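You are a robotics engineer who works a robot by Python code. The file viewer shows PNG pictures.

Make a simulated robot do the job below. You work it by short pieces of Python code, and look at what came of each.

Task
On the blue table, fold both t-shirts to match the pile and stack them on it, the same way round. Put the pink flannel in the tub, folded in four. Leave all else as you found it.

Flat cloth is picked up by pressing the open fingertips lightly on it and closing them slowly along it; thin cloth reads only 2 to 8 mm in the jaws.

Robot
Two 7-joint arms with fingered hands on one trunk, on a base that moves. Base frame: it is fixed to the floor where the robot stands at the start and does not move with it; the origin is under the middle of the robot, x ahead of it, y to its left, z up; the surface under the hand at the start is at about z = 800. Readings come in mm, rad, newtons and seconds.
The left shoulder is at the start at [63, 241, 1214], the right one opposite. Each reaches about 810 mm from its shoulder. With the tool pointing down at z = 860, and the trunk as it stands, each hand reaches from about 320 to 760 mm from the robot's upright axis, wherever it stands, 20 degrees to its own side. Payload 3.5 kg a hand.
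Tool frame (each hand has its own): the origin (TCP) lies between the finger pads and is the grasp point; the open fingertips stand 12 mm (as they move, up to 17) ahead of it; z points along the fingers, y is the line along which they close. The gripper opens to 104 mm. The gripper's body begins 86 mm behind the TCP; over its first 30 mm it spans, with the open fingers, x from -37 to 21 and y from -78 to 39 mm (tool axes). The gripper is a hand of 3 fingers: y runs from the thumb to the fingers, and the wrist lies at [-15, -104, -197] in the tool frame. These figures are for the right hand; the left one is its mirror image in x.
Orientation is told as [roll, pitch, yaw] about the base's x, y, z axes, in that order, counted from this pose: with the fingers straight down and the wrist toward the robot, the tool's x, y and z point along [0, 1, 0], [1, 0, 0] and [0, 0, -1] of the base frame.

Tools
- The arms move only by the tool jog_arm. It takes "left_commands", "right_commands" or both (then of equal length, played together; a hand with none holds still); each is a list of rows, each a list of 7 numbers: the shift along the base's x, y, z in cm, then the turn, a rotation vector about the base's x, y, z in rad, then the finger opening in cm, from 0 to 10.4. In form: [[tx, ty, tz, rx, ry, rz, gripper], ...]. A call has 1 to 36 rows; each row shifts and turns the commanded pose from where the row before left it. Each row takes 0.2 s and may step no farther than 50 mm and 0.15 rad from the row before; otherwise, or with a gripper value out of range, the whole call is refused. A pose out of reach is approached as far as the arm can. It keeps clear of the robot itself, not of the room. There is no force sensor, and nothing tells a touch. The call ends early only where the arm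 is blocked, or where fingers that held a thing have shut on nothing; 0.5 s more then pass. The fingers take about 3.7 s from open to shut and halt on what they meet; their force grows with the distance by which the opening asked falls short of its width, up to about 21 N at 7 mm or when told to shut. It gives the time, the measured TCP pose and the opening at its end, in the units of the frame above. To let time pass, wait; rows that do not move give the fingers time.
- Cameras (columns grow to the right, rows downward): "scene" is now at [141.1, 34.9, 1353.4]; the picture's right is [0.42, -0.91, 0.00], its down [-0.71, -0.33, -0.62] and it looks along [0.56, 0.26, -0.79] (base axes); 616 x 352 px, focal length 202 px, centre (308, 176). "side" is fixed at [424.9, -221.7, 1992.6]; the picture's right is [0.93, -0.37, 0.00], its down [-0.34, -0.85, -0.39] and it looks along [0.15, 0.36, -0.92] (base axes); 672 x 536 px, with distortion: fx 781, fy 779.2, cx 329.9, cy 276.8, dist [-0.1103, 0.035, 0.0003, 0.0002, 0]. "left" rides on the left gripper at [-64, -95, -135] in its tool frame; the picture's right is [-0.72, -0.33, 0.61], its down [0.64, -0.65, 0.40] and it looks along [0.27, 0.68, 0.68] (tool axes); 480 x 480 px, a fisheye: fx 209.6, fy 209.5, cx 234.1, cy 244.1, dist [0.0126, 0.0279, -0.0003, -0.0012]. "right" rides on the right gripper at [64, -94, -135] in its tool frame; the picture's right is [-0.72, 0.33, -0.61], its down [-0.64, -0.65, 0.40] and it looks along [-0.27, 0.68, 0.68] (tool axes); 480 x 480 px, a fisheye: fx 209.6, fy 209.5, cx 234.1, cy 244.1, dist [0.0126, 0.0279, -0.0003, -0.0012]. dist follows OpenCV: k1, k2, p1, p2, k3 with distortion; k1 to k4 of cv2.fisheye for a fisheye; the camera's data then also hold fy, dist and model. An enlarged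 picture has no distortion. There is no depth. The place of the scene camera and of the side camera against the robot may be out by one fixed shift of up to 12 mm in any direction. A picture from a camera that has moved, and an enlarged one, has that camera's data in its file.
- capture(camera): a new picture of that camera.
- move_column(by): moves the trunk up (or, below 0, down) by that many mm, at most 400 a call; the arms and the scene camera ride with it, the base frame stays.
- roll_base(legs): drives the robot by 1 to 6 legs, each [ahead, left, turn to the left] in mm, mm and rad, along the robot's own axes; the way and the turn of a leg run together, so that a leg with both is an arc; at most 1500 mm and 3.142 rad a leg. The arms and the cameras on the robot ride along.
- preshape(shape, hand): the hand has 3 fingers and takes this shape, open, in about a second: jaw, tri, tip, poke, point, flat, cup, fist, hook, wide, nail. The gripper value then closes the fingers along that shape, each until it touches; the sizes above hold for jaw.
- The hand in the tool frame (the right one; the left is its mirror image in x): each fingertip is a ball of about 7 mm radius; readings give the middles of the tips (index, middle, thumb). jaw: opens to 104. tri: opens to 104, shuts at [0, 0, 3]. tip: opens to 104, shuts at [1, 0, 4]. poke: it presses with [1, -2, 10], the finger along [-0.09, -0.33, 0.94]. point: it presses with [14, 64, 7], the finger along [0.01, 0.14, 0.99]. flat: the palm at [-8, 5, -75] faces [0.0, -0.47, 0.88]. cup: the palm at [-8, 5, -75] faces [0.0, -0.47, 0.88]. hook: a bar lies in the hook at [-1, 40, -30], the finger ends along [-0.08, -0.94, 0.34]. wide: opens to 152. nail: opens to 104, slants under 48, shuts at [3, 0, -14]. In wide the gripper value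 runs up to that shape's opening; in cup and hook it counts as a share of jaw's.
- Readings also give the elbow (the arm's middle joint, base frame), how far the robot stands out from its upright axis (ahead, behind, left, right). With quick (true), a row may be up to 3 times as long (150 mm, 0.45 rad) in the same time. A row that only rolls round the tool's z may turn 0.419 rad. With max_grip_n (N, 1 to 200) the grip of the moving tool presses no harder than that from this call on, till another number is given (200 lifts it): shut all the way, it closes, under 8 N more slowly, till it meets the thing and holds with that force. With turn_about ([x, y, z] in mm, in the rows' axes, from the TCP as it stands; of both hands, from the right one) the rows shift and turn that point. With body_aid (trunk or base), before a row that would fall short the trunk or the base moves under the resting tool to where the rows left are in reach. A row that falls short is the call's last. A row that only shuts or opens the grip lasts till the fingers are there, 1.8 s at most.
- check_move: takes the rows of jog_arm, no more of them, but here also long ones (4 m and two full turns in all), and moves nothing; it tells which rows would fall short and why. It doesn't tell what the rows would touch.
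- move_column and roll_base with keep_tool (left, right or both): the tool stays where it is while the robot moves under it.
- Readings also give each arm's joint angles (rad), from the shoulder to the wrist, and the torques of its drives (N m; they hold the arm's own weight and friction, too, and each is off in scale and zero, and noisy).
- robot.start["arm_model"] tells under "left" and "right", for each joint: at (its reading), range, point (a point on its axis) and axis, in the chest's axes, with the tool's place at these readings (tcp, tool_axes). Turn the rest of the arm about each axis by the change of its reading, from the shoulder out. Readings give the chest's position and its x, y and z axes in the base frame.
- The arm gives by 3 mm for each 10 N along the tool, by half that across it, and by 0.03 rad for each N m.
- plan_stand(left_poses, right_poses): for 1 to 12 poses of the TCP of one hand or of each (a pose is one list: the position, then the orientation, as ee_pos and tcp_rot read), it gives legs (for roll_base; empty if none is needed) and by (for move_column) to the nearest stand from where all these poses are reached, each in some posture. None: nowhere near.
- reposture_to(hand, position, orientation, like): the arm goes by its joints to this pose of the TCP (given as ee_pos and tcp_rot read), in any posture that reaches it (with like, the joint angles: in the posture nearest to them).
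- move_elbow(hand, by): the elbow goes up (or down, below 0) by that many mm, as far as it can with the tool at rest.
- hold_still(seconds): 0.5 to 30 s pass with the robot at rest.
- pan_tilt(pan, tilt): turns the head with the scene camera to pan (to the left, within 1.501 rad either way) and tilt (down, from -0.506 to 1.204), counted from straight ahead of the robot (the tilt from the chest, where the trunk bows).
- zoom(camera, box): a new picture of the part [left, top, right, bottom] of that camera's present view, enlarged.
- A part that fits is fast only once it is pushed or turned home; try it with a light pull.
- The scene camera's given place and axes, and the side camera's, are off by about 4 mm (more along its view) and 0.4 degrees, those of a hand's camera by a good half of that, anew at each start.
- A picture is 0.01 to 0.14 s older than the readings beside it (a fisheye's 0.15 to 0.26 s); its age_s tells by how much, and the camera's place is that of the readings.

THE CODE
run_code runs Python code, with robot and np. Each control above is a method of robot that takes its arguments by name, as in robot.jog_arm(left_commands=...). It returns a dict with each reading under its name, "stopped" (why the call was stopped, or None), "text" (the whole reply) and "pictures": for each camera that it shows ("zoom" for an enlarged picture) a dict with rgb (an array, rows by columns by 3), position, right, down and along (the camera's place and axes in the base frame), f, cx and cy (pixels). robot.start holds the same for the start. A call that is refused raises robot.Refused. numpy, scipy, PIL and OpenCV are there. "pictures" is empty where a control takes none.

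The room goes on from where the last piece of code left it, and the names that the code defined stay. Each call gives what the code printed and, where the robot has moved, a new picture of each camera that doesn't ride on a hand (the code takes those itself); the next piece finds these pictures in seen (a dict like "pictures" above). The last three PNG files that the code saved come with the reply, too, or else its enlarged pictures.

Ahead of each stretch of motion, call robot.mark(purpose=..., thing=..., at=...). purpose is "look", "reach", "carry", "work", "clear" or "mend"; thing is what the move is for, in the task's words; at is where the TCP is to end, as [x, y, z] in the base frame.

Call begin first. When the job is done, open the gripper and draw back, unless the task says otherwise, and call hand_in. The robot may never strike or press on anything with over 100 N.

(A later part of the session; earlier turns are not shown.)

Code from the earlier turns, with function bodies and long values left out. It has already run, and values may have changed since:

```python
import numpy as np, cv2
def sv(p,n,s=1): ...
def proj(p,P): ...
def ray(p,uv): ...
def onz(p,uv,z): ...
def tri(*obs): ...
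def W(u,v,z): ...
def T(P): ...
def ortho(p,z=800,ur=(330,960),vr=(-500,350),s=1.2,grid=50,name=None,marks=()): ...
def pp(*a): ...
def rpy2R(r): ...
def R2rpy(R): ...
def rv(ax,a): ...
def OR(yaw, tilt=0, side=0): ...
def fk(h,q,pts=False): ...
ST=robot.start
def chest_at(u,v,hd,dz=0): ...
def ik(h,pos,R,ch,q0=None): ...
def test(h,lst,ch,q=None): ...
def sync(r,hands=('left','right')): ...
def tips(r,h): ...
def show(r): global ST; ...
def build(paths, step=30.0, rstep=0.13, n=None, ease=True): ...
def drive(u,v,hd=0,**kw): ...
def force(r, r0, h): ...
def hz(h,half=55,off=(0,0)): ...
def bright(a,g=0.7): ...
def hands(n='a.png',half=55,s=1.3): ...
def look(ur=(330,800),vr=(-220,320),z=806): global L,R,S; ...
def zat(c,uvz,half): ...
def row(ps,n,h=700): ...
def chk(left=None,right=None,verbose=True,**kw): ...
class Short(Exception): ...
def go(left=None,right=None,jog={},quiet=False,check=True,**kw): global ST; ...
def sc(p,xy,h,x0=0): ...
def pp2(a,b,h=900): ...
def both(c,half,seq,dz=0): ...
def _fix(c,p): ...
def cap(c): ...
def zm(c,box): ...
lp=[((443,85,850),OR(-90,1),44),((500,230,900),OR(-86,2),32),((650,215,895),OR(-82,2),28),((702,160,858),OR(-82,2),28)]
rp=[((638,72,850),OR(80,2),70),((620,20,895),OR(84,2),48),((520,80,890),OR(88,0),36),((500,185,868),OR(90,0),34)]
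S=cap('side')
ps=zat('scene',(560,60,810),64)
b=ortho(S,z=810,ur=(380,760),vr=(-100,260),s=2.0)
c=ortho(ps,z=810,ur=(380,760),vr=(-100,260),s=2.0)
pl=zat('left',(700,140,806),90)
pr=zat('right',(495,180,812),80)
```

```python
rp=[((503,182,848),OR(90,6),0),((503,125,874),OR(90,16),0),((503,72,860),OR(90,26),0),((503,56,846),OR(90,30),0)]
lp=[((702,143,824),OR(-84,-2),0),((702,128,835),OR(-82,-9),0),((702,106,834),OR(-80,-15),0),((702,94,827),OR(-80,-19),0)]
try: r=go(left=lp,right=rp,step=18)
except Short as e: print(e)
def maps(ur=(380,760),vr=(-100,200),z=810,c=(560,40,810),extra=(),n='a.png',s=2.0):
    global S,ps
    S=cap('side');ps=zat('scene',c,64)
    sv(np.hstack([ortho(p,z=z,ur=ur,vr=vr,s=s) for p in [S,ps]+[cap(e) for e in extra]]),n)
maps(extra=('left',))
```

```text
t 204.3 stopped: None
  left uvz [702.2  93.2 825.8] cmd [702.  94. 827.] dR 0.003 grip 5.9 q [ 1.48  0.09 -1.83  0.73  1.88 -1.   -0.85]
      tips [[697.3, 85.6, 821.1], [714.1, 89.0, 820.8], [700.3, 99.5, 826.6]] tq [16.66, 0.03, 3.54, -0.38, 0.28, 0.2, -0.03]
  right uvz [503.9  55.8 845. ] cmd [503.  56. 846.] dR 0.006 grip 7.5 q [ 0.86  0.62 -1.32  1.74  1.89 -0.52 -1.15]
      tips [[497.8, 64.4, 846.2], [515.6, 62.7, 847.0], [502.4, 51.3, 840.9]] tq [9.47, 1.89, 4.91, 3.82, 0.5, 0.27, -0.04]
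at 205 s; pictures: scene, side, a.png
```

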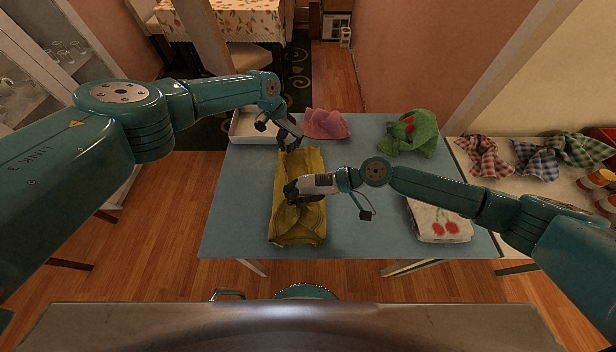

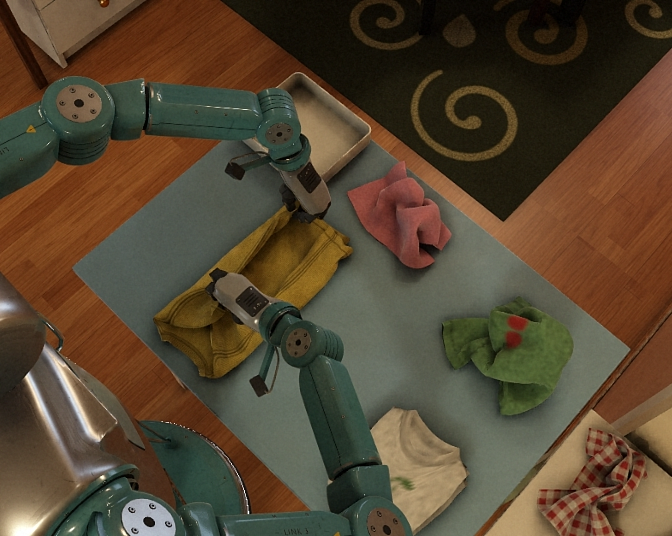

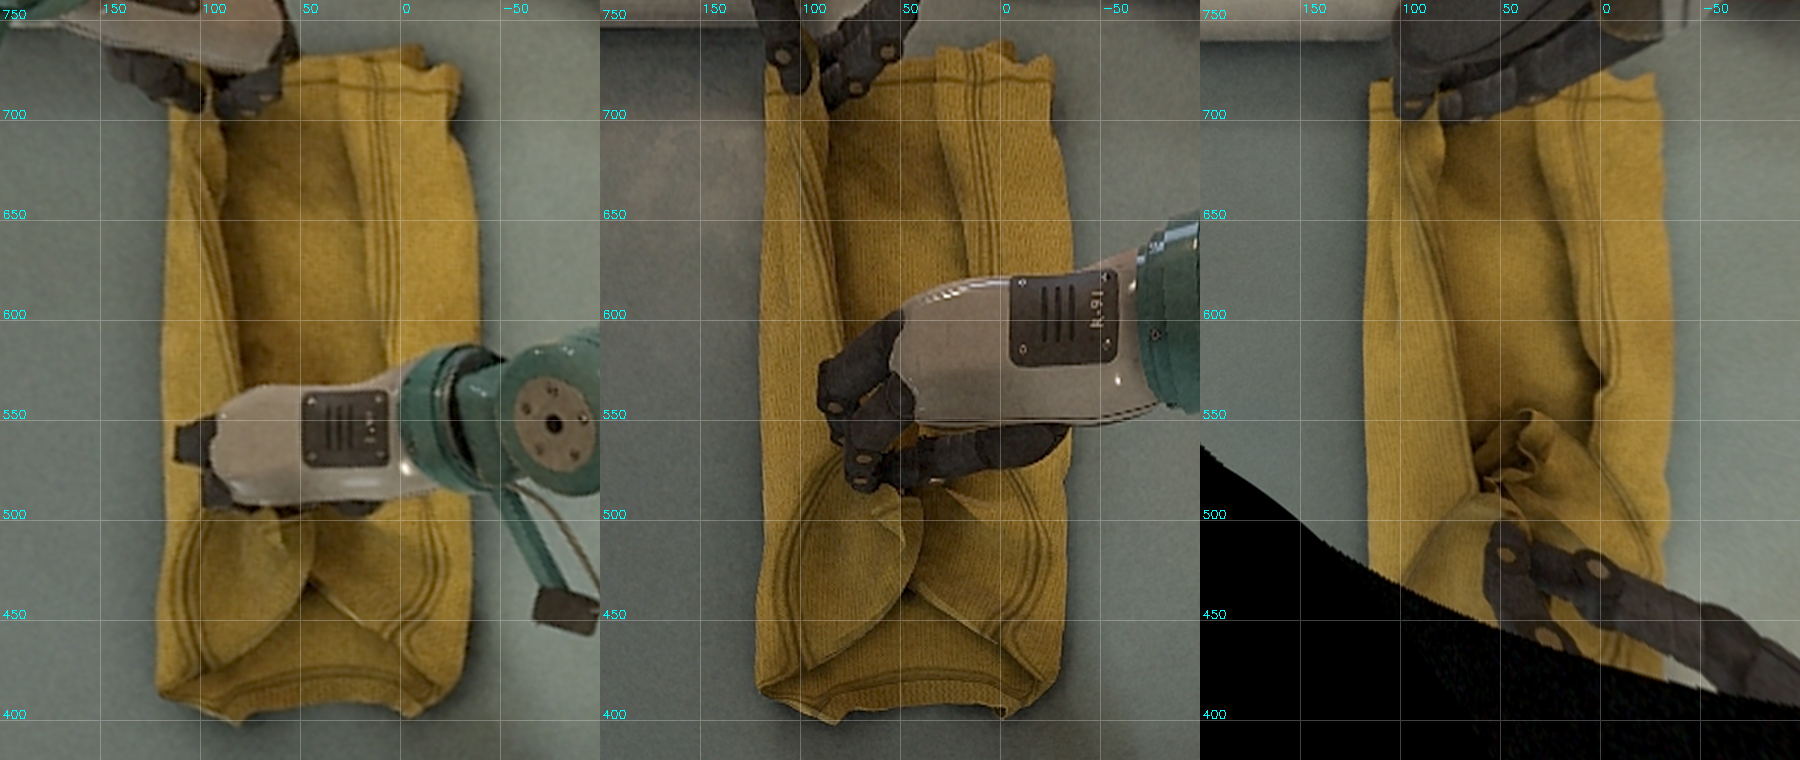

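```python
maps(extra=('left',))
hands('b.png',70,1.0)
show(ST)
```

```text
t 204.3 stopped: None
  left uvz [702.2  93.2 825.8] cmd [702.  94. 827.] dR 0.003 grip 5.9 q [ 1.48  0.09 -1.83  0.73  1.88 -1.   -0.85]
      tips [[697.3, 85.6, 821.1], [714.1, 89.0, 820.8], [700.3, 99.5, 826.6]] tq [16.66, 0.03, 3.54, -0.38, 0.28, 0.2, -0.03]
  right uvz [503.9  55.8 845. ] cmd [503.  56. 846.] dR 0.006 grip 7.5 q [ 0.86  0.62 -1.32  1.74  1.89 -0.52 -1.15]
      tips [[497.8, 64.4, 846.2], [515.6, 62.7, 847.0], [502.4, 51.3, 840.9]] tq [9.47, 1.89, 4.91, 3.82, 0.5, 0.27, -0.04]
at 205 s; pictures: a.png, b.png
```

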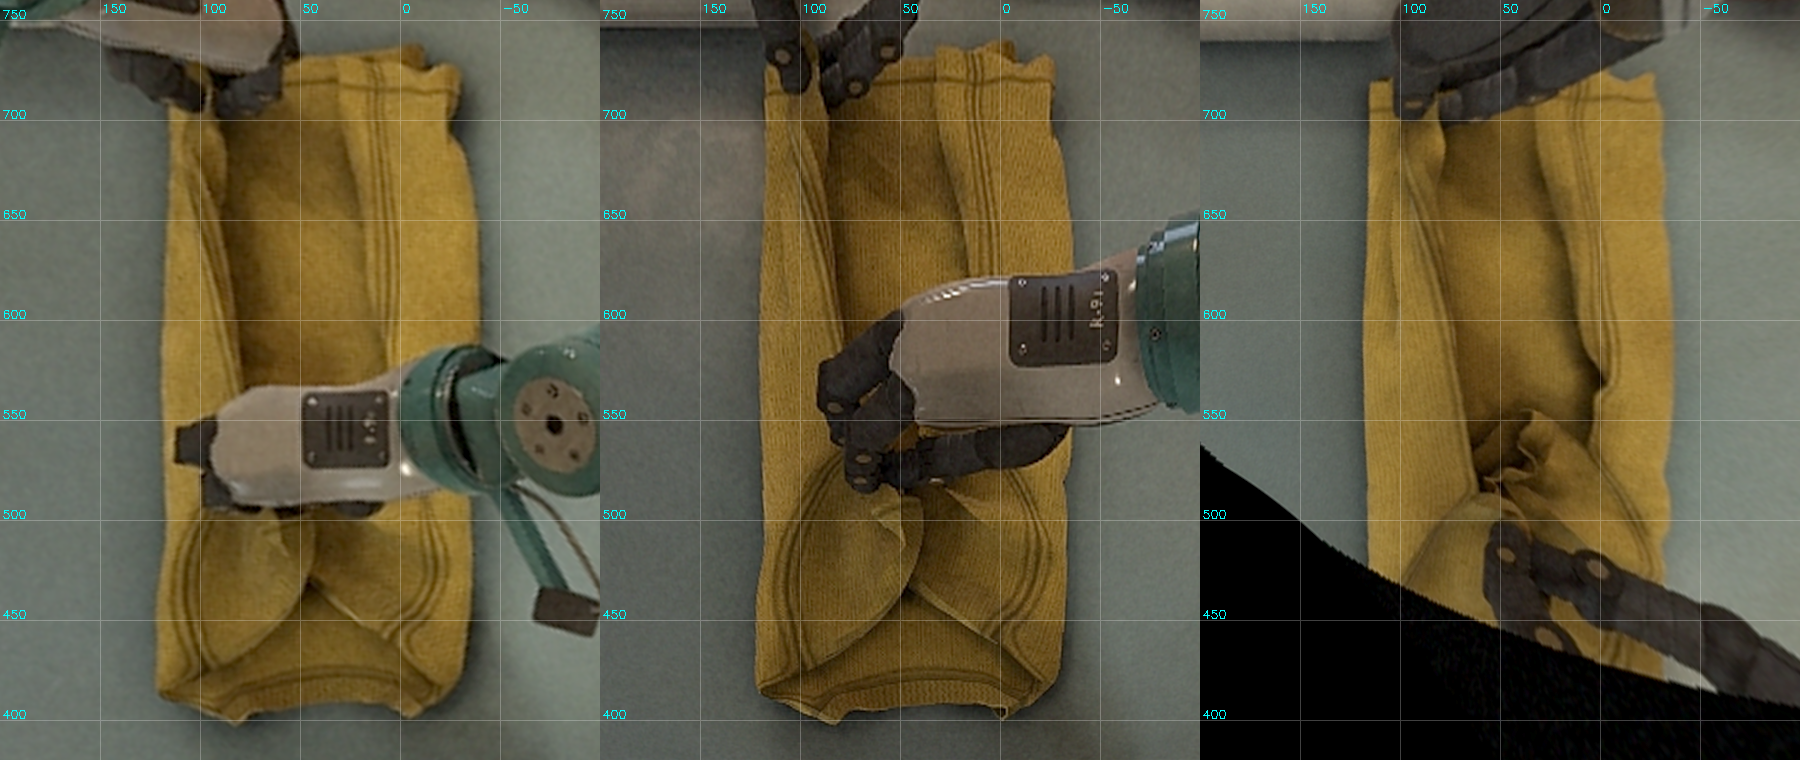

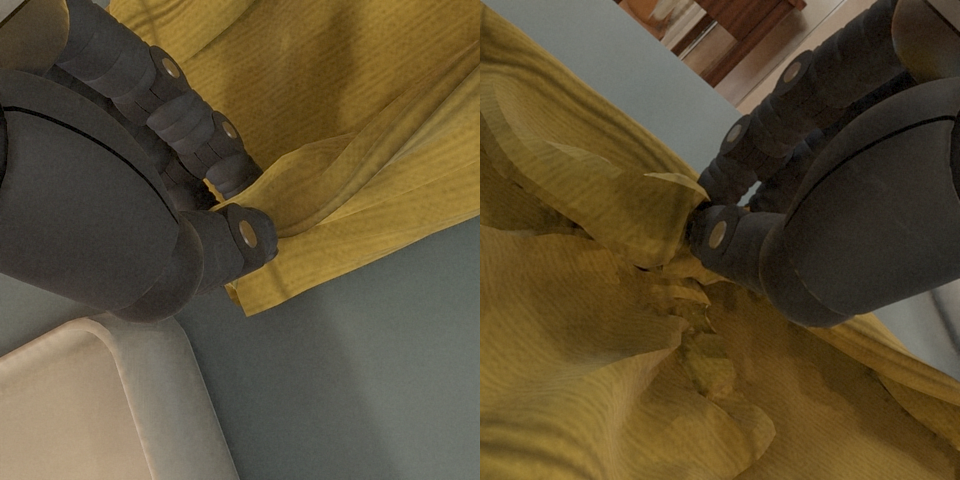

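```python
robot.mark(purpose='work',thing='yellow t-shirt',at=W(503,48,834).tolist())
go(left=[((702,87,823),None,0)],right=[((503,47,834),None,0)],n=3,ease=False,quiet=True)
robot.mark(purpose='clear',thing='yellow t-shirt',at=W(503,44,834).tolist())
go(left=[((702,86,824),None,22)],right=[((503,43,835),None,24)],n=5,ease=False)
maps(extra=('left',))
hands('b.png',70,1.0)
```

```text
t 207.7 stopped: None
  left uvz [702.4  85.  822.4] cmd [702.  86. 824.] dR 0.004 grip 21.8 q [ 1.46  0.06 -1.82  0.68  1.88 -1.   -0.86]
      tips [[698.9, 68.4, 812.8], [715.9, 71.9, 812.8], [700.7, 104.3, 825.2]] tq [16.6, -1.1, 3.58, -1.1, 0.28, 0.1, 0.02]
  right uvz [503.8  43.7 834.1] cmd [503.  43. 835.] dR 0.004 grip 22.0 q [ 0.82  0.64 -1.29  1.72  1.92 -0.55 -1.22]
      tips [[498.0, 62.0, 840.2], [515.2, 62.4, 839.8], [504.3, 28.1, 822.0]] tq [9.66, 2.02, 4.36, 3.33, 0.49, 0.28, -0.03]
at 208 s; pictures: scene, side, a.png, b.png
```

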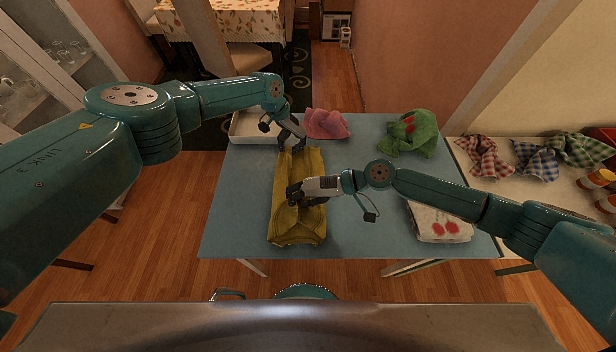

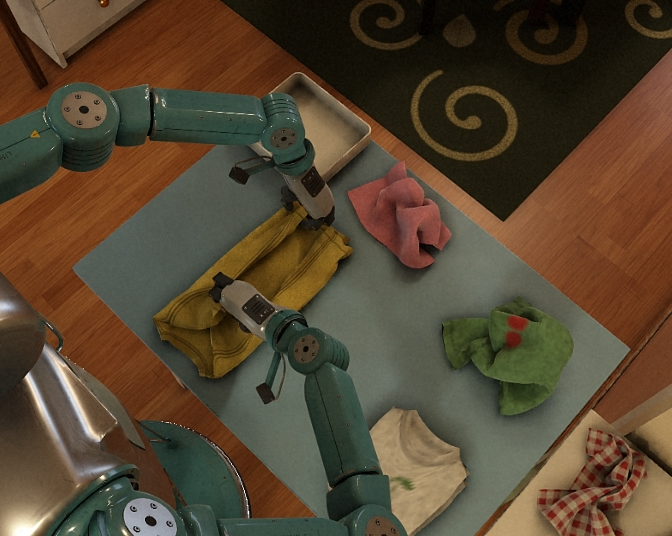

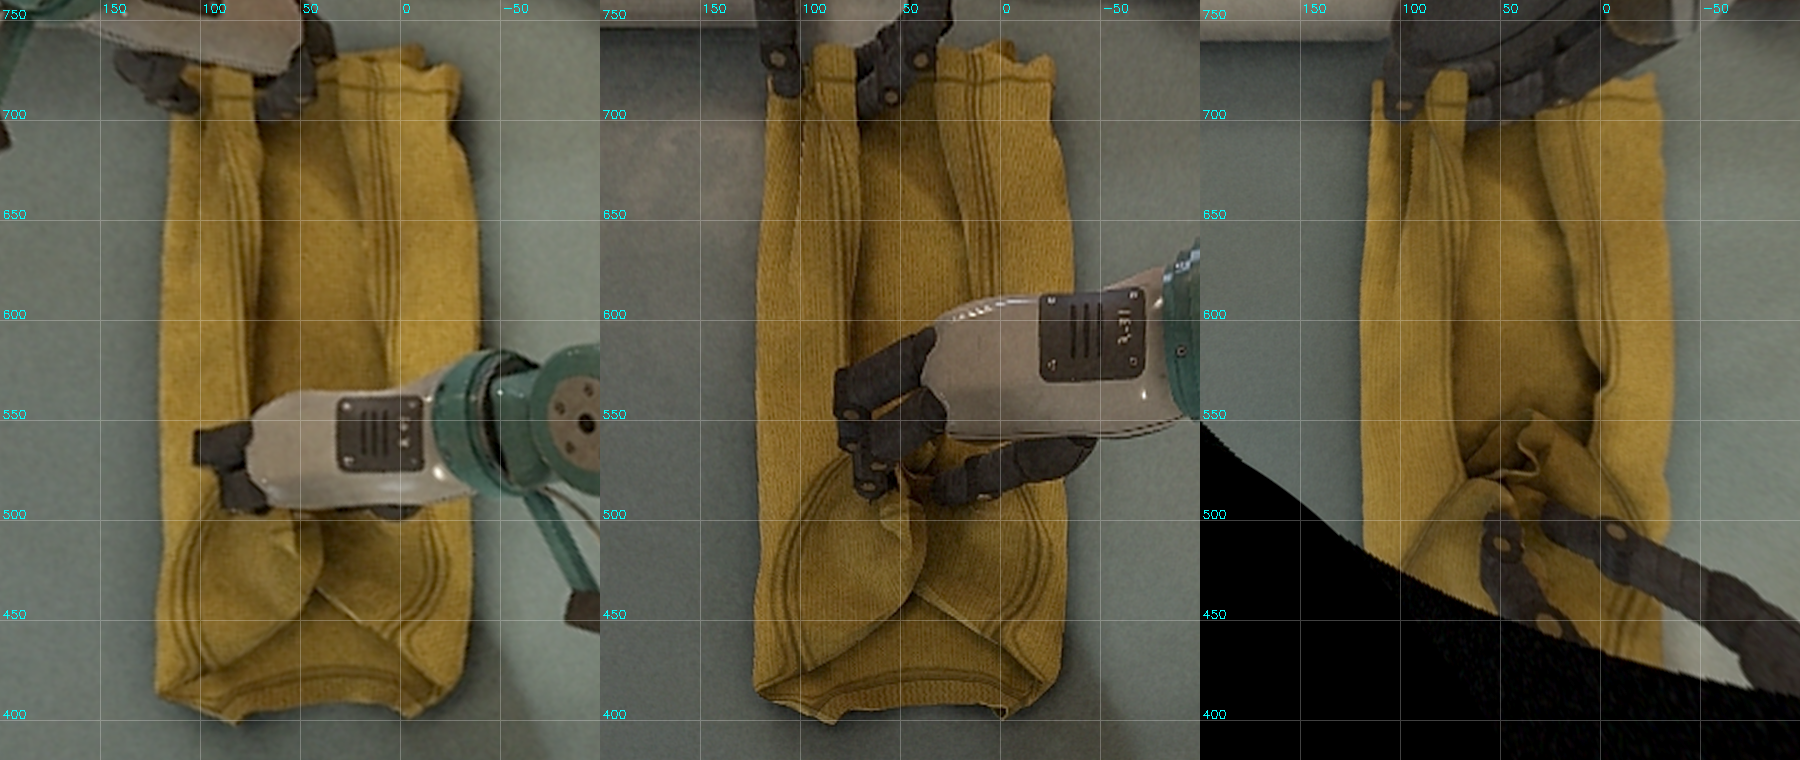

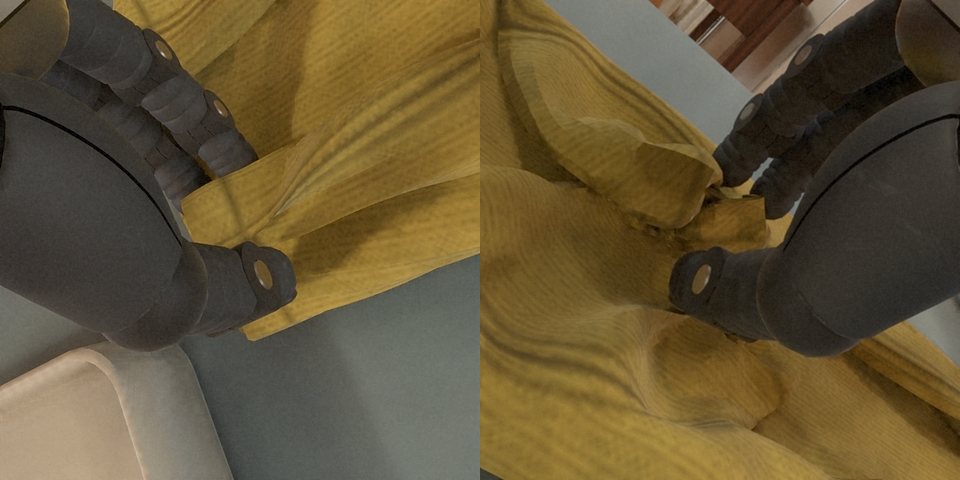

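```python
for bu in (128.8,105,85):
    print('base',bu)
    ch=chest_at(bu,27,0)
    for y in (30,45):
        test('left',[(418,102,811.5,-y,2,-10),(570,102,960,-y,-5,-10),(715,102,835,-y,-15,-10)],ch,np.array(ST['left_joint angles']))
        test('right',[(418,-12,811.5,y,2,10),(570,-12,960,y,-5,10),(715,-12,835,y,-15,10)],ch,np.array(ST['right_joint angles']))
```

```text
base 128.8
left (418, 102, 811.5, -30, 2, -10) [ 0.21  0.74 -0.99  2.37  0.15 -1.11  0.77] err 0.0 0.000 margin 0.14 elbow [230. 454. 977.]
left (570, 102, 960, -30, -5, -10) [ 1.2   0.71 -1.19  2.1   0.99 -1.28  0.84] err 0.0 0.000 margin 0.42 elbow [ 416.  443. 1107.]
left (715, 102, 835, -30, -15, -10) [ 1.22  0.27 -1.23  0.99  1.18 -1.08  0.19] err 0.0 0.000 margin 0.67 elbow [ 462.  321. 1086.]
right (418, -12, 811.5, 30, 2, 10) [ 1.51  0.44 -2.55  2.32  2.84  1.13 -0.91] err 17.8 0.106 margin 0.02 elbow [ 464. -327. 1140.]
right (570, -12, 960, 30, -5, 10) [ 1.6   0.63 -1.66  2.05  1.05 -1.04  1.1 ] err 0.0 0.000 margin 0.46 elbow [ 452. -369. 1188.]
right (715, -12, 835, 30, -15, 10) [ 1.28  0.18 -1.37  0.92  1.25 -1.01  0.25] err 0.0 0.000 margin 0.58 elbow [ 472. -241. 1099.]
left (418, 102, 811.5, -45, 2, -10) [ 0.38  0.83 -1.08  2.32  0.43 -0.97  0.54] err 0.0 0.000 margin 0.20 elbow [ 263.  472. 1002.]
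left (570, 102, 960, -45, -5, -10) [ 1.21  0.71 -1.18  2.01  1.18 -1.2   0.48] err 0.0 0.000 margin 0.51 elbow [ 417.  444. 1111.]
left (715, 102, 835, -45, -15, -10) [ 1.24  0.2  -1.22  0.82  1.32 -1.11 -0.2 ] err 0.0 0.000 margin 0.60 elbow [ 469.  301. 1093.]
right (418, -12, 811.5, 45, 2, 10) [ 0.21  0.6  -0.9   2.28  0.39 -1.13  0.37] err 0.0 0.000 margin 0.23 elbow [ 236. -364.  954.]
right (570, -12, 960, 45, -5, 10) [ 1.2   0.59 -1.16  1.97  1.11 -1.26  0.54] err 0.0 0.000 margin 0.55 elbow [ 433. -358. 1098.]
right (715, -12, 835, 45, -15, 10) [ 1.26  0.1  -1.22  0.73  1.3  -1.1  -0.18] err 0.0 0.000 margin 0.50 elbow [ 472. -216. 1096.]
base 105
left (418, 102, 811.5, -30, 2, -10) [ 0.29  0.74 -1.    2.32  0.22 -1.1   0.76] err 0.0 0.000 margin 0.20 elbow [226. 452. 980.]
left (570, 102, 960, -30, -5, -10) [ 1.22  0.68 -1.18  2.    1.02 -1.26  0.77] err 0.0 0.000 margin 0.52 elbow [ 398.  435. 1108.]
left (715, 102, 835, -30, -15, -10) [ 1.25  0.16 -1.2   0.76  1.22 -1.06  0.05] err 0.0 0.000 margin 0.57 elbow [ 447.  291. 1095.]
right (418, -12, 811.5, 30, 2, 10) [ 1.56  0.45 -2.55  2.26  2.84  1.03 -0.87] err 18.4 0.118 margin 0.02 elbow [ 442. -329. 1153.]
right (570, -12, 960, 30, -5, 10) [ 1.62  0.61 -1.66  1.96  1.1  -1.    1.02] err 0.0 0.000 margin 0.56 elbow [ 432. -362. 1191.]
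right (715, -12, 835, 30, -15, 10) [ 1.31  0.07 -1.33  0.65  1.31 -1.    0.08] err 0.0 0.000 margin 0.47 elbow [ 452. -206. 1107.]
left (418, 102, 811.5, -45, 2, -10) [ 0.46  0.81 -1.09  2.26  0.5  -0.95  0.52] err 0.0 0.000 margin 0.26 elbow [ 257.  469. 1005.]
left (570, 102, 960, -45, -5, -10) [ 1.24  0.67 -1.18  1.9   1.21 -1.19  0.41] err 0.0 0.000 margin 0.61 elbow [ 401.  435. 1113.]
left (715, 102, 835, -45, -15, -10) [ 1.3   0.05 -1.16  0.48  1.36 -1.1  -0.41] err 0.1 0.000 margin 0.45 elbow [ 453.  256. 1109.]
right (418, -12, 811.5, 45, 2, 10) [ 0.3   0.6  -0.92  2.22  0.45 -1.11  0.37] err 0.0 0.000 margin 0.29 elbow [ 234. -364.  959.]
right (570, -12, 960, 45, -5, 10) [ 1.22  0.56 -1.16  1.87  1.14 -1.24  0.47] err 0.0 0.000 margin 0.65 elbow [ 415. -350. 1101.]
right (715, -12, 835, 45, -15, 10) [ 1.34 -0.12 -1.1   0.24  1.33 -1.07 -0.48] err 1.0 0.002 margin 0.20 elbow [ 452. -151. 1124.]
base 85
left (418, 102, 811.5, -30, 2, -10) [ 0.36  0.73 -1.01  2.26  0.28 -1.08  0.76] err 0.0 0.000 margin 0.25 elbow [222. 450. 984.]
left (570, 102, 960, -30, -5, -10) [ 1.23  0.65 -1.18  1.91  1.04 -1.24  0.71] err 0.0 0.000 margin 0.60 elbow [ 384.  428. 1110.]
left (715, 102, 835, -30, -15, -10) [ 1.31  0.02 -1.14  0.43  1.26 -1.03 -0.15] err 0.1 0.000 margin 0.40 elbow [ 434.  247. 1112.]
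right (418, -12, 811.5, 30, 2, 10) [ 1.59  0.45 -2.55  2.2   2.84  0.95 -0.84] err 18.4 0.126 margin 0.02 elbow [ 425. -329. 1163.]
right (570, -12, 960, 30, -5, 10) [ 1.63  0.58 -1.67  1.87  1.15 -0.97  0.96] err 0.0 0.000 margin 0.64 elbow [ 416. -356. 1194.]
right (715, -12, 835, 30, -15, 10) [ 1.36 -0.13 -1.21  0.22  1.35 -0.98 -0.2 ] err 2.4 0.005 margin 0.18 elbow [ 431. -147. 1126.]
left (418, 102, 811.5, -45, 2, -10) [ 0.52  0.8  -1.1   2.2   0.56 -0.93  0.49] err 0.0 0.000 margin 0.31 elbow [ 250.  466. 1009.]
left (570, 102, 960, -45, -5, -10) [ 1.25  0.64 -1.18  1.81  1.24 -1.18  0.35] err 0.0 0.000 margin 0.70 elbow [ 387.  427. 1115.]
left (715, 102, 835, -45, -15, -10) [ 1.35 -0.08 -1.01  0.2   1.28 -1.08 -0.58] err 8.7 0.020 margin 0.17 elbow [ 436.  220. 1128.]
right (418, -12, 811.5, 45, 2, 10) [ 0.37  0.59 -0.93  2.17  0.51 -1.09  0.37] err 0.0 0.000 margin 0.35 elbow [ 232. -363.  964.]
right (570, -12, 960, 45, -5, 10) [ 1.24  0.53 -1.15  1.77  1.17 -1.23  0.4 ] err 0.0 0.000 margin 0.74 elbow [ 400. -343. 1104.]
right (715, -12, 835, 45, -15, 10) [ 1.35 -0.13 -1.08  0.2   1.32 -1.05 -0.51] err 13.5 0.031 margin 0.17 elbow [ 432. -148. 1129.]
at 208 s; pictures: none, as the robot has not moved
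```

```python
Lp=[((702,68,830),None,24),((695,66,880),None,28),((560,120,930),OR(-65,-8,-6),32),((420,105,870),OR(-45,2,-10),32)]
Rp=[((503,32,845),None,24),((500,15,885),None,28),((460,-15,910),OR(68,15,6),32),((422,-16,870),OR(45,2,10),32)]
chk(Lp,Rp)
chk(Lp+[((418,104,811.5),None,32)],Rp+[((420,-15,811.5),None,32)])
```

```text
15 rows: OK
16 rows: OK
at 208 s; pictures: scene, side
```

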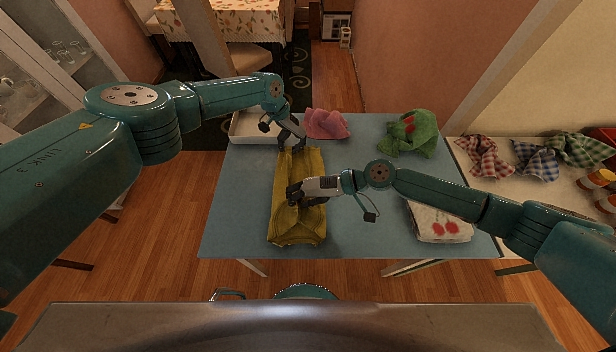

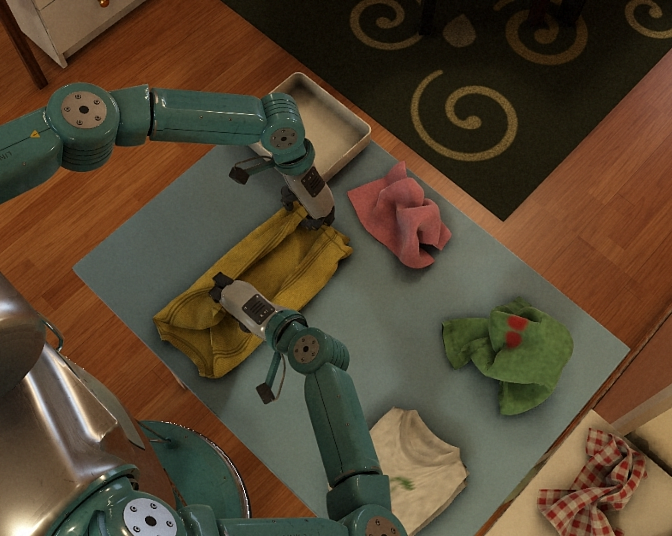

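```python
robot.mark(purpose='clear',thing='yellow t-shirt',at=W(695,66,880).tolist())
go(Lp[:2],Rp[:2],step=20,quiet=True)
S=cap('side'); ps=zat('scene',(560,40,810),64)
sv(np.hstack([ortho(p,z=810,ur=(380,760),vr=(-100,200),s=2.0) for p in (S,ps,cap('left'))]),'a.png')
hands('b.png',70,1.0)
```

```text
at 209 s; pictures: scene, side, a.png, b.png
```

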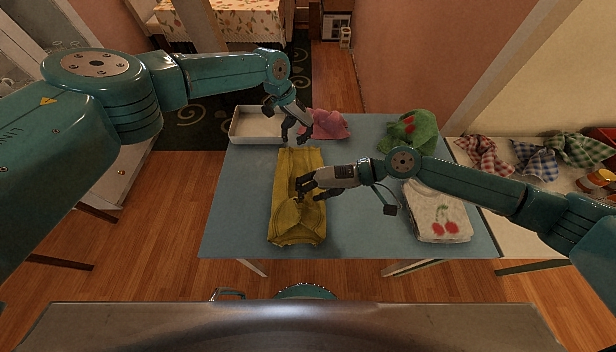

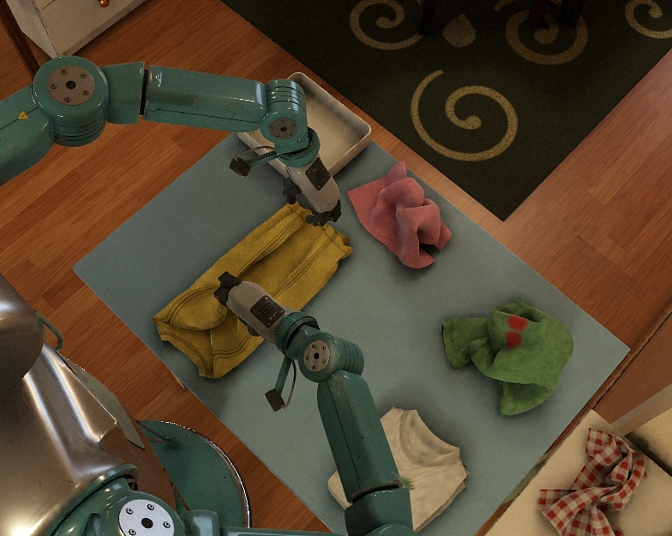

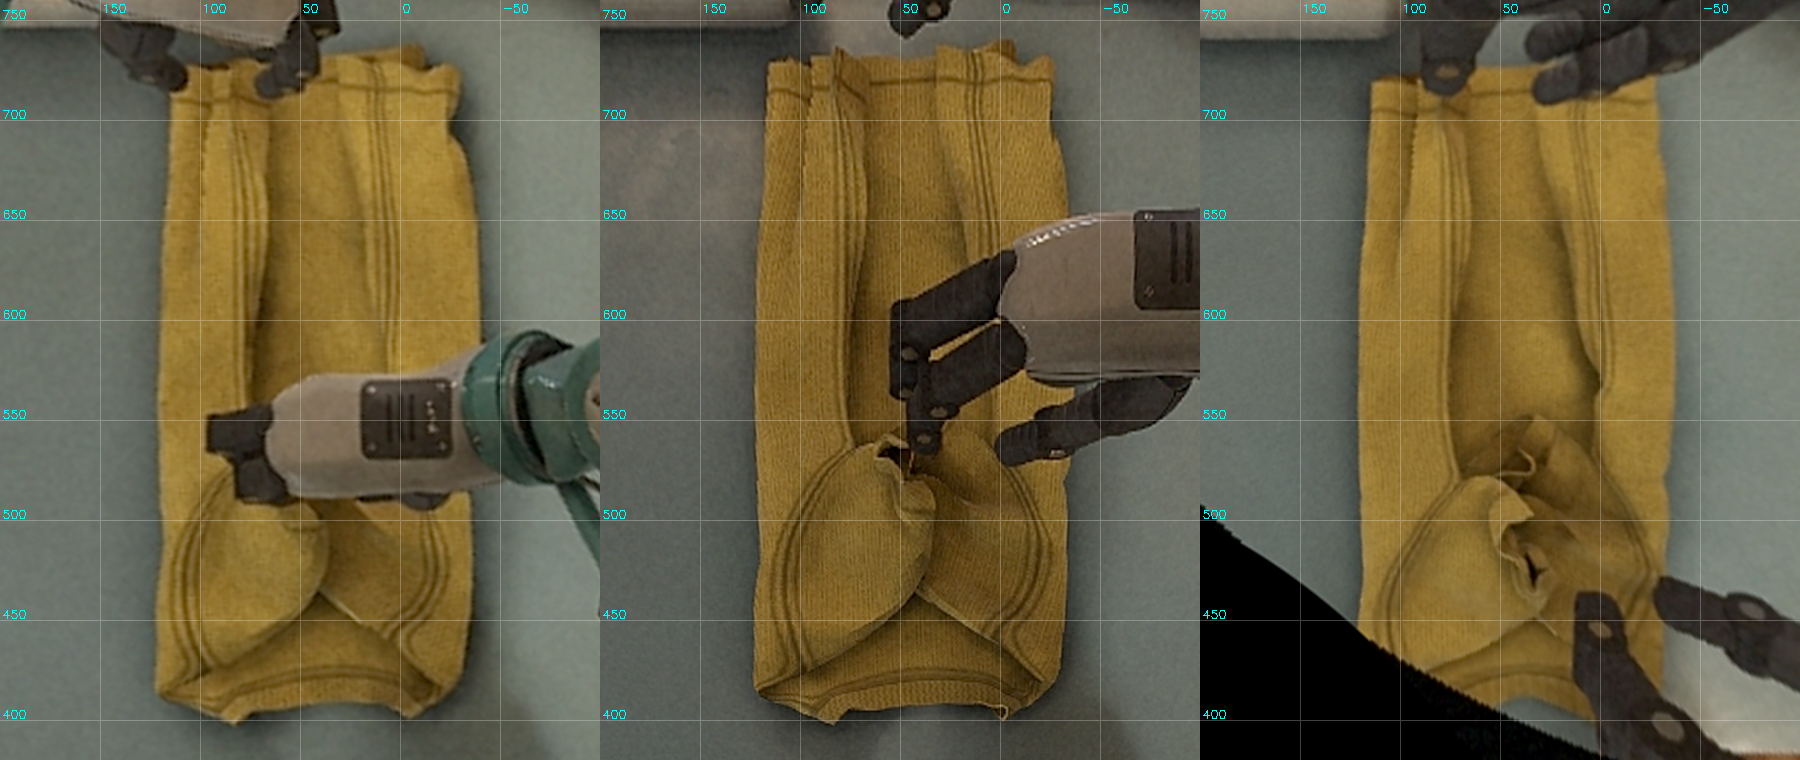

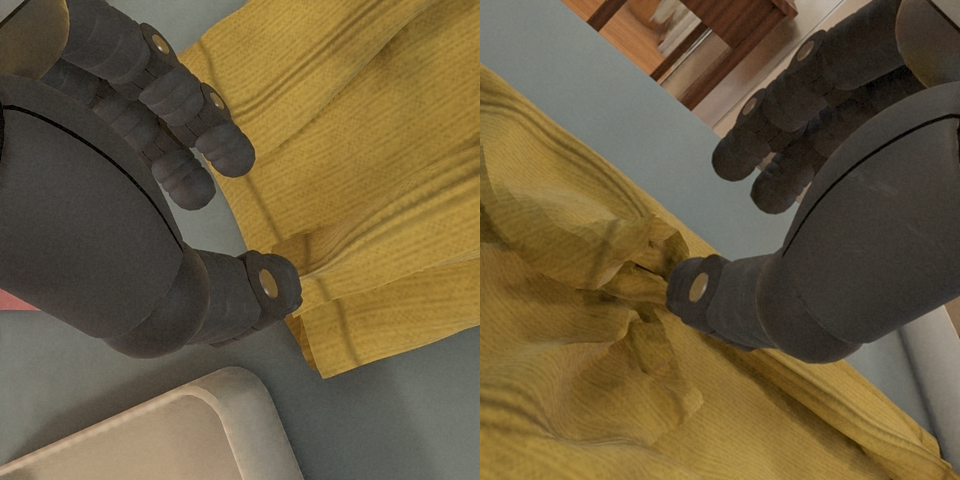

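```python
robot.mark(purpose='reach',thing='yellow t-shirt',at=W(420,105,850).tolist())
go([Lp[2],((420,105,850),OR(-45,2,-10),32)],[Rp[2],((422,-16,850),OR(45,2,10),32)])
S=cap('side'); ps=zat('scene',(480,40,810),64)
pl=hz('left',90);pr=hz('right',90)
row([pl,pr],'b.png',900)
sv(np.hstack([ortho(p,z=806,ur=(360,560),vr=(-80,170),s=2.4,grid=25) for p in (ps,cap('left'),cap('right'))]),'a.png')
```

```text
t 212.2 stopped: None
  left uvz [420.  104.7 848.6] cmd [420. 105. 850.] dR 0.005 grip 31.7 q [ 1.25  0.89 -1.92  2.42  0.29 -0.85  1.2 ]
      tips [[431.8, 83.9, 846.5], [443.4, 95.1, 843.8], [403.4, 120.8, 845.1]] tq [8.79, 1.34, 3.69, 2.51, -0.29, 0.43, -0.03]
  right uvz [421.7 -15.  849.3] cmd [422. -16. 850.] dR 0.005 grip 30.4 q [ 0.71  0.77 -1.33  2.38  0.43 -1.09  0.8 ]
      tips [[433.4, 6.3, 846.9], [444.6, -6.7, 844.6], [404.7, -30.9, 845.1]] tq [6.56, 3.01, 3.25, 4.29, -0.26, 0.61, -0.05]
at 212 s; pictures: scene, side, b.png, a.png
```

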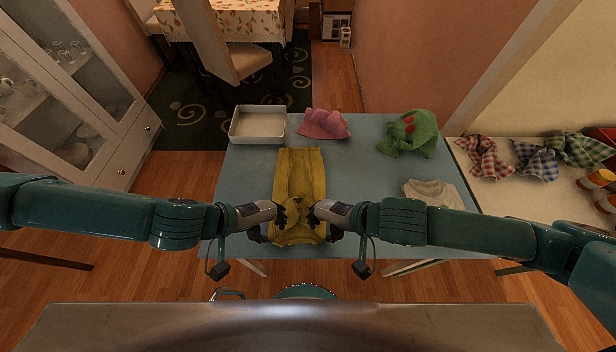

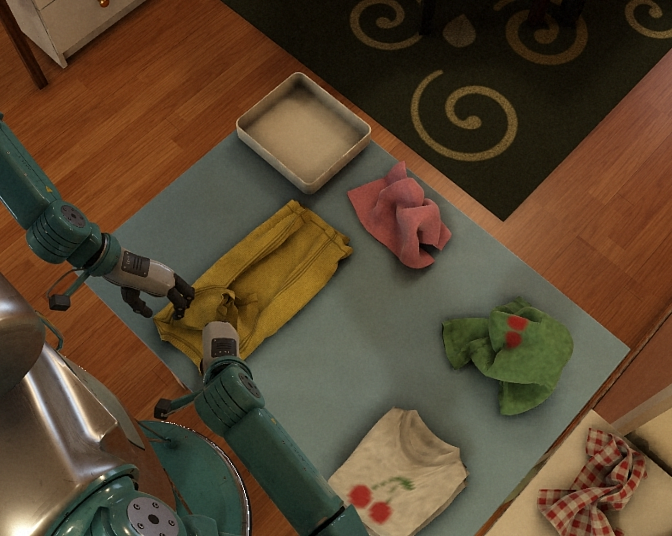

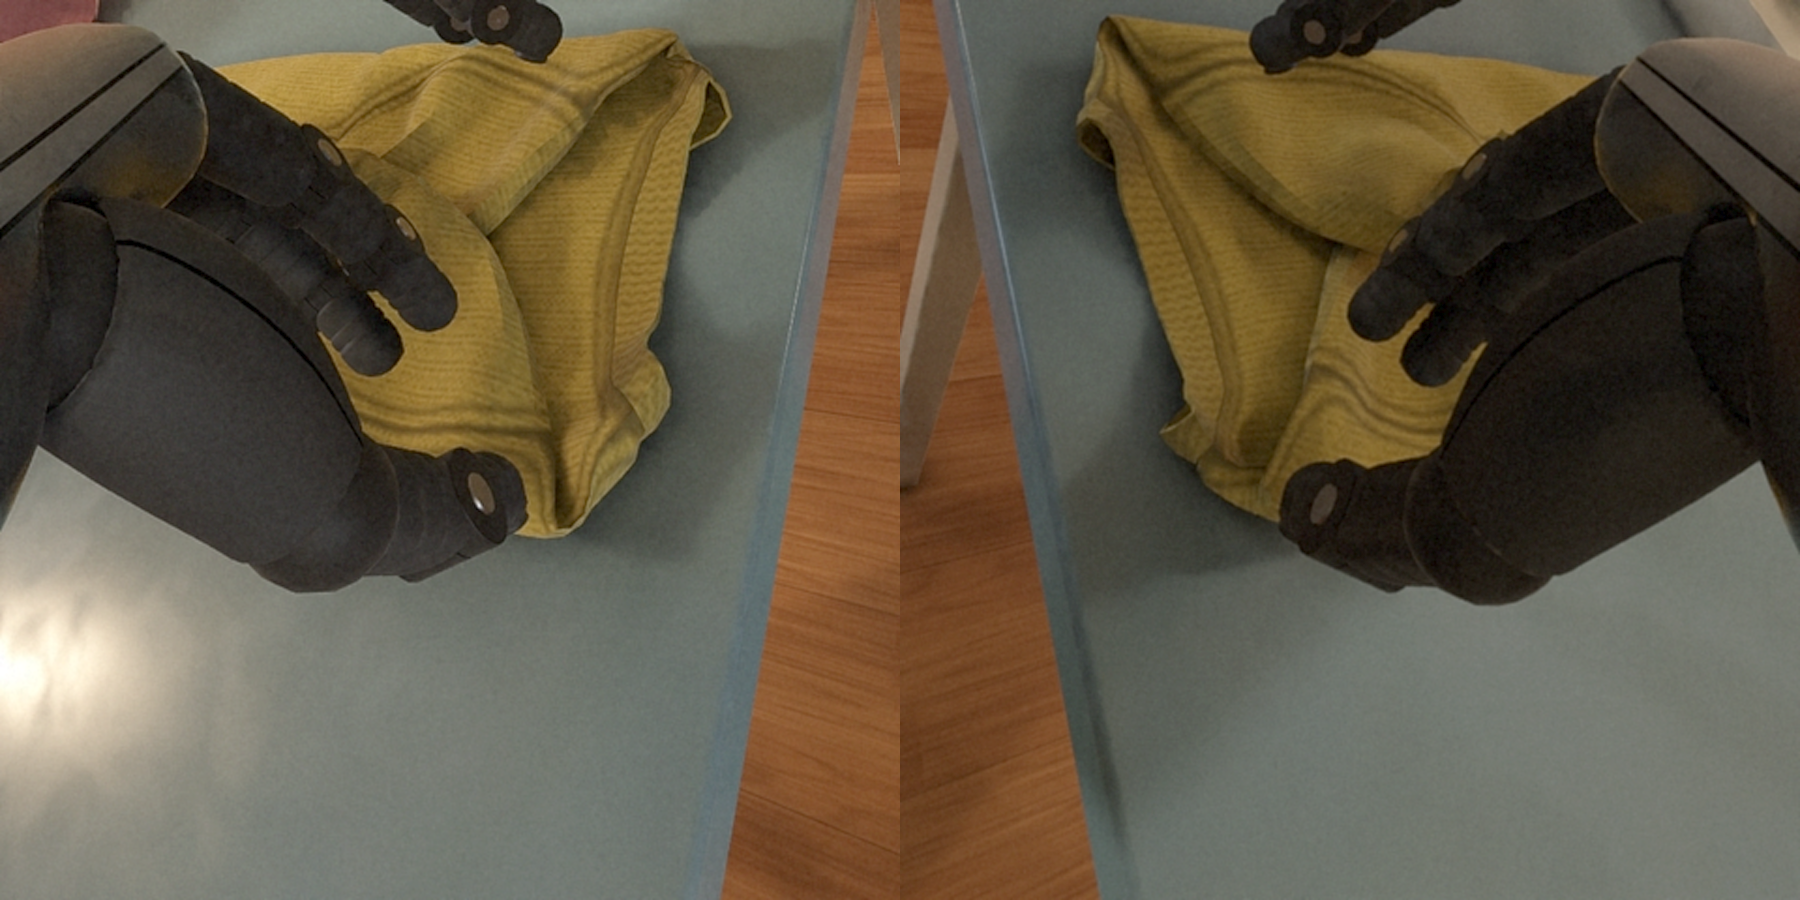

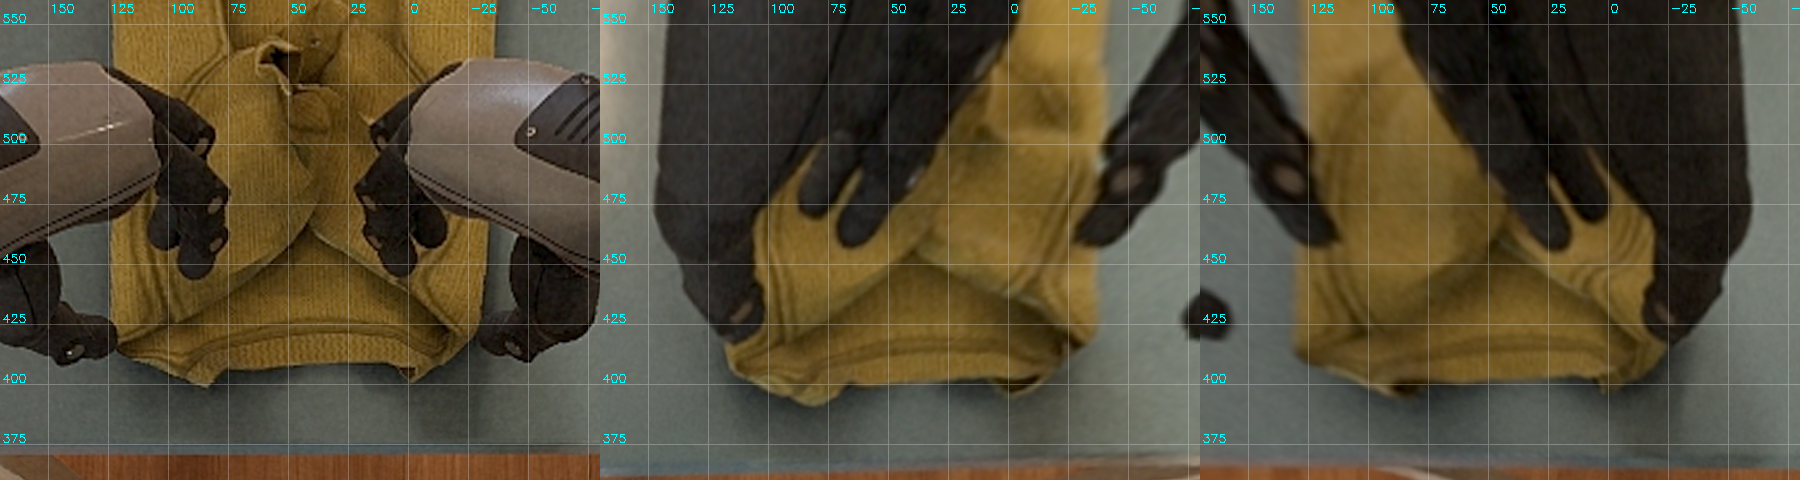

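```python
pp2((562,533),(1106,18)); pp2((668,400),(1085,135)); pp2((728,115),(1163,432)); pp2((488,232),(1338,244)); pp2((670,33),(1290,520))
for p,xy,x0 in ((pl,(562,535),0),(pl,(610,490),0),(pr,(1275,518),900),(pr,(1230,500),900)):
    print(T(onz(*sc(p,xy,900,x0),810)).round(1))
```

```text
[404.3 117.  816.5] [2.5 2.5]
[392.3  81.5 809.6] [2.7 2.7]
[3.947e+02 1.000e-01 8.080e+02] [0.8 0.8]
[453.6  41.9 812. ] [2.8 2.8]
[415.6 -27.1 812.7] [0.8 0.8]
[404.4 116.5 810. ]
[396.7 104.5 810. ]
[414.5 -25.2 810. ]
[405.4 -18.8 810. ]
at 212 s; pictures: none, as the robot has not moved
```

```python
robot.mark(purpose='reach',thing='yellow t-shirt',at=W(413,100,811.5).tolist())
go([((413,100,822),None,40),((413,100,811.5),None,40)],[((422,-14,822),None,40),((422,-14,811.5),None,40)],step=12)
hands('a.png',60,0.9)
go([((422,95,811),None,0)],[((431,-9,811),None,0)],n=9,ease=False,jog=dict(max_grip_n=11))
hands('b.png',60,0.9)
```

```text
t 213.7 stopped: None
  left uvz [414.7  97.9 813.7] cmd [413.  100.  811.5] dR 0.015 grip 40.0 q [ 1.13  0.85 -1.92  2.33  0.17 -0.82  1.22]
      tips [[429.7, 73.4, 812.0], [440.0, 88.3, 811.5], [394.2, 116.7, 809.9]] tq [5.1, 2.6, 1.06, 1.1, 0.31, -0.4, -0.01]
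  right uvz [423.4 -13.  814.7] cmd [422.  -14.  811.5] dR 0.011 grip 39.4 q [ 0.65  0.76 -1.35  2.28  0.35 -0.98  0.77]
      tips [[437.6, 11.0, 813.4], [449.3, -1.9, 810.9], [402.8, -32.3, 810.4]] tq [3.66, 3.96, 0.96, 2.39, 0.35, -0.22, -0.04]
t 216.8 stopped: None
  left uvz [422.7  92.3 813.3] cmd [422.  95. 811.] dR 0.007 grip 13.6 q [ 1.15  0.83 -1.92  2.3   0.21 -0.81  1.21]
      tips [[425.6, 82.0, 813.1], [437.6, 90.9, 809.4], [418.0, 94.8, 813.7]] tq [6.34, 3.04, 0.55, 0.31, 0.71, -0.77, -0.14]
  right uvz [432.1  -6.8 813.6] cmd [431.  -9. 811.] dR 0.009 grip 14.5 q [ 0.67  0.73 -1.35  2.25  0.38 -0.98  0.76]
      tips [[434.5, 4.7, 811.5], [447.3, -4.6, 811.0], [427.2, -11.1, 813.6]] tq [4.93, 4.56, 1.4, 1.09, 0.13, -0.9, -0.15]
at 217 s; pictures: scene, side, a.png, b.png
```

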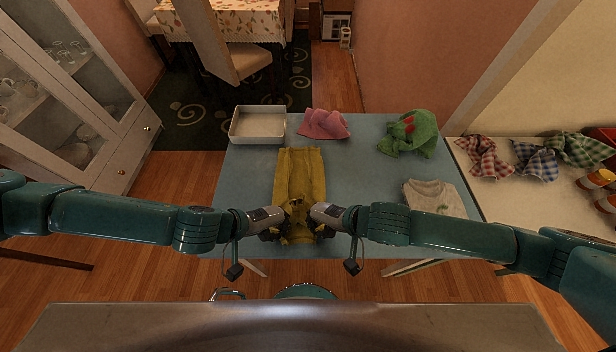

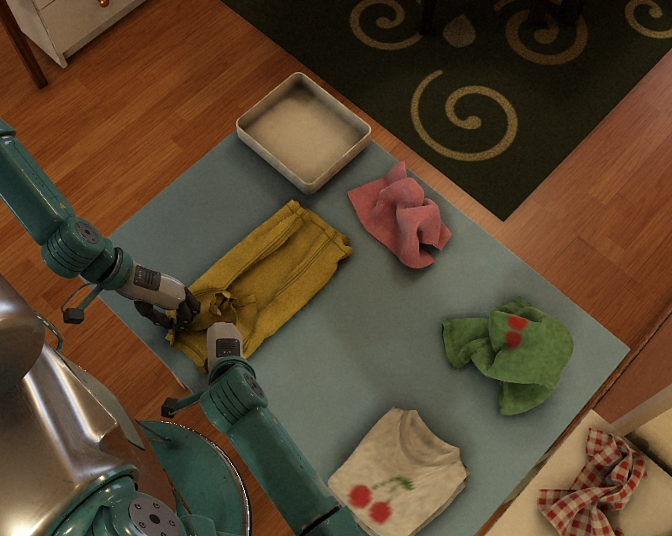

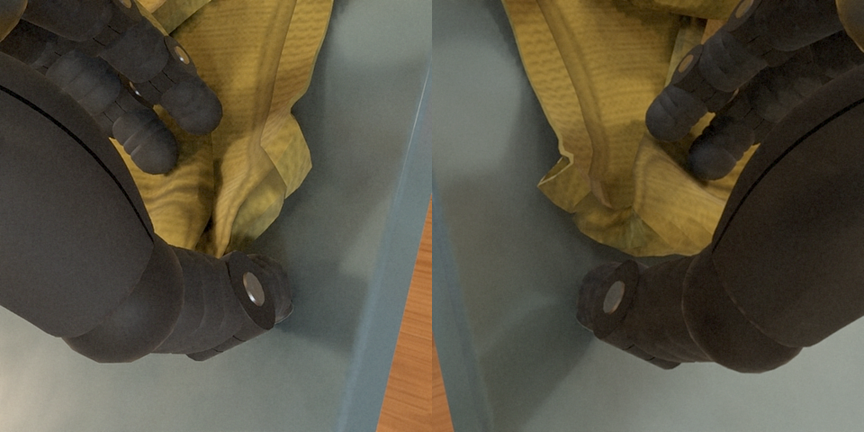

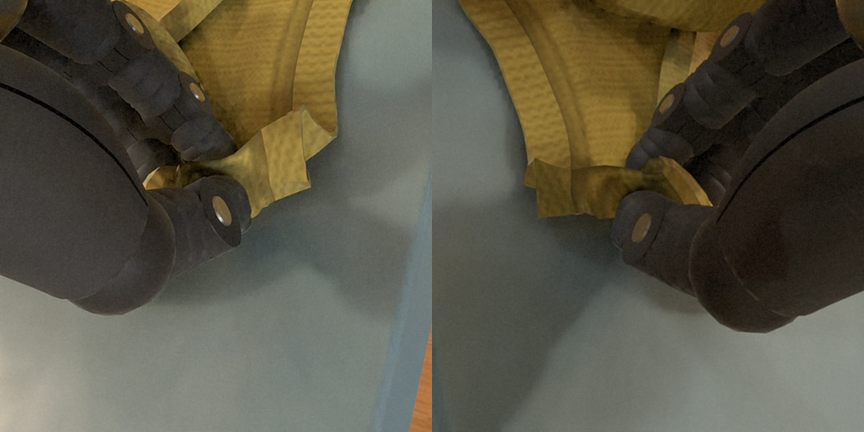

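```python
robot.mark(purpose='work',thing='yellow t-shirt',at=W(700,96,850).tolist())
seq=[(440,855,45,2,10),(490,905,42,-2,10),(560,925,38,-6,10)]
lp=[((u-4,96,z),OR(-y,t,-s),0) for u,z,y,t,s in seq]; rp=[((u+4,-10,z),OR(y,t,s),0) for u,z,y,t,s in seq]
go(lp,rp,step=22)
S=cap('side');ps=zat('scene',(540,40,850),64)
row([zat('side',(560,40,850),130),ps],'a.png',800)
row([cap('left'),cap('right')],'b.png',800)
```

```text
t 219.6 stopped: None
  left uvz [556.8  95.1 924. ] cmd [556.  96. 925.] dR 0.004 grip 5.1 q [ 1.66  0.71 -1.84  2.05  1.1  -0.83  0.92]
      tips [[559.2, 84.4, 921.0], [568.8, 99.1, 918.8], [552.3, 96.7, 924.0]] tq [12.01, 0.69, 5.84, 0.54, -0.28, 0.35, 0.04]
  right uvz [565.1  -9.8 923.8] cmd [564. -10. 925.] dR 0.004 grip 8.8 q [ 1.1   0.57 -1.17  1.98  0.95 -1.27  0.67]
      tips [[566.7, -0.3, 920.7], [578.2, -12.0, 918.8], [559.1, -12.4, 923.4]] tq [10.97, 1.53, 5.08, 2.62, -0.21, 0.59, -0.03]
at 220 s; pictures: scene, side, b.png
```

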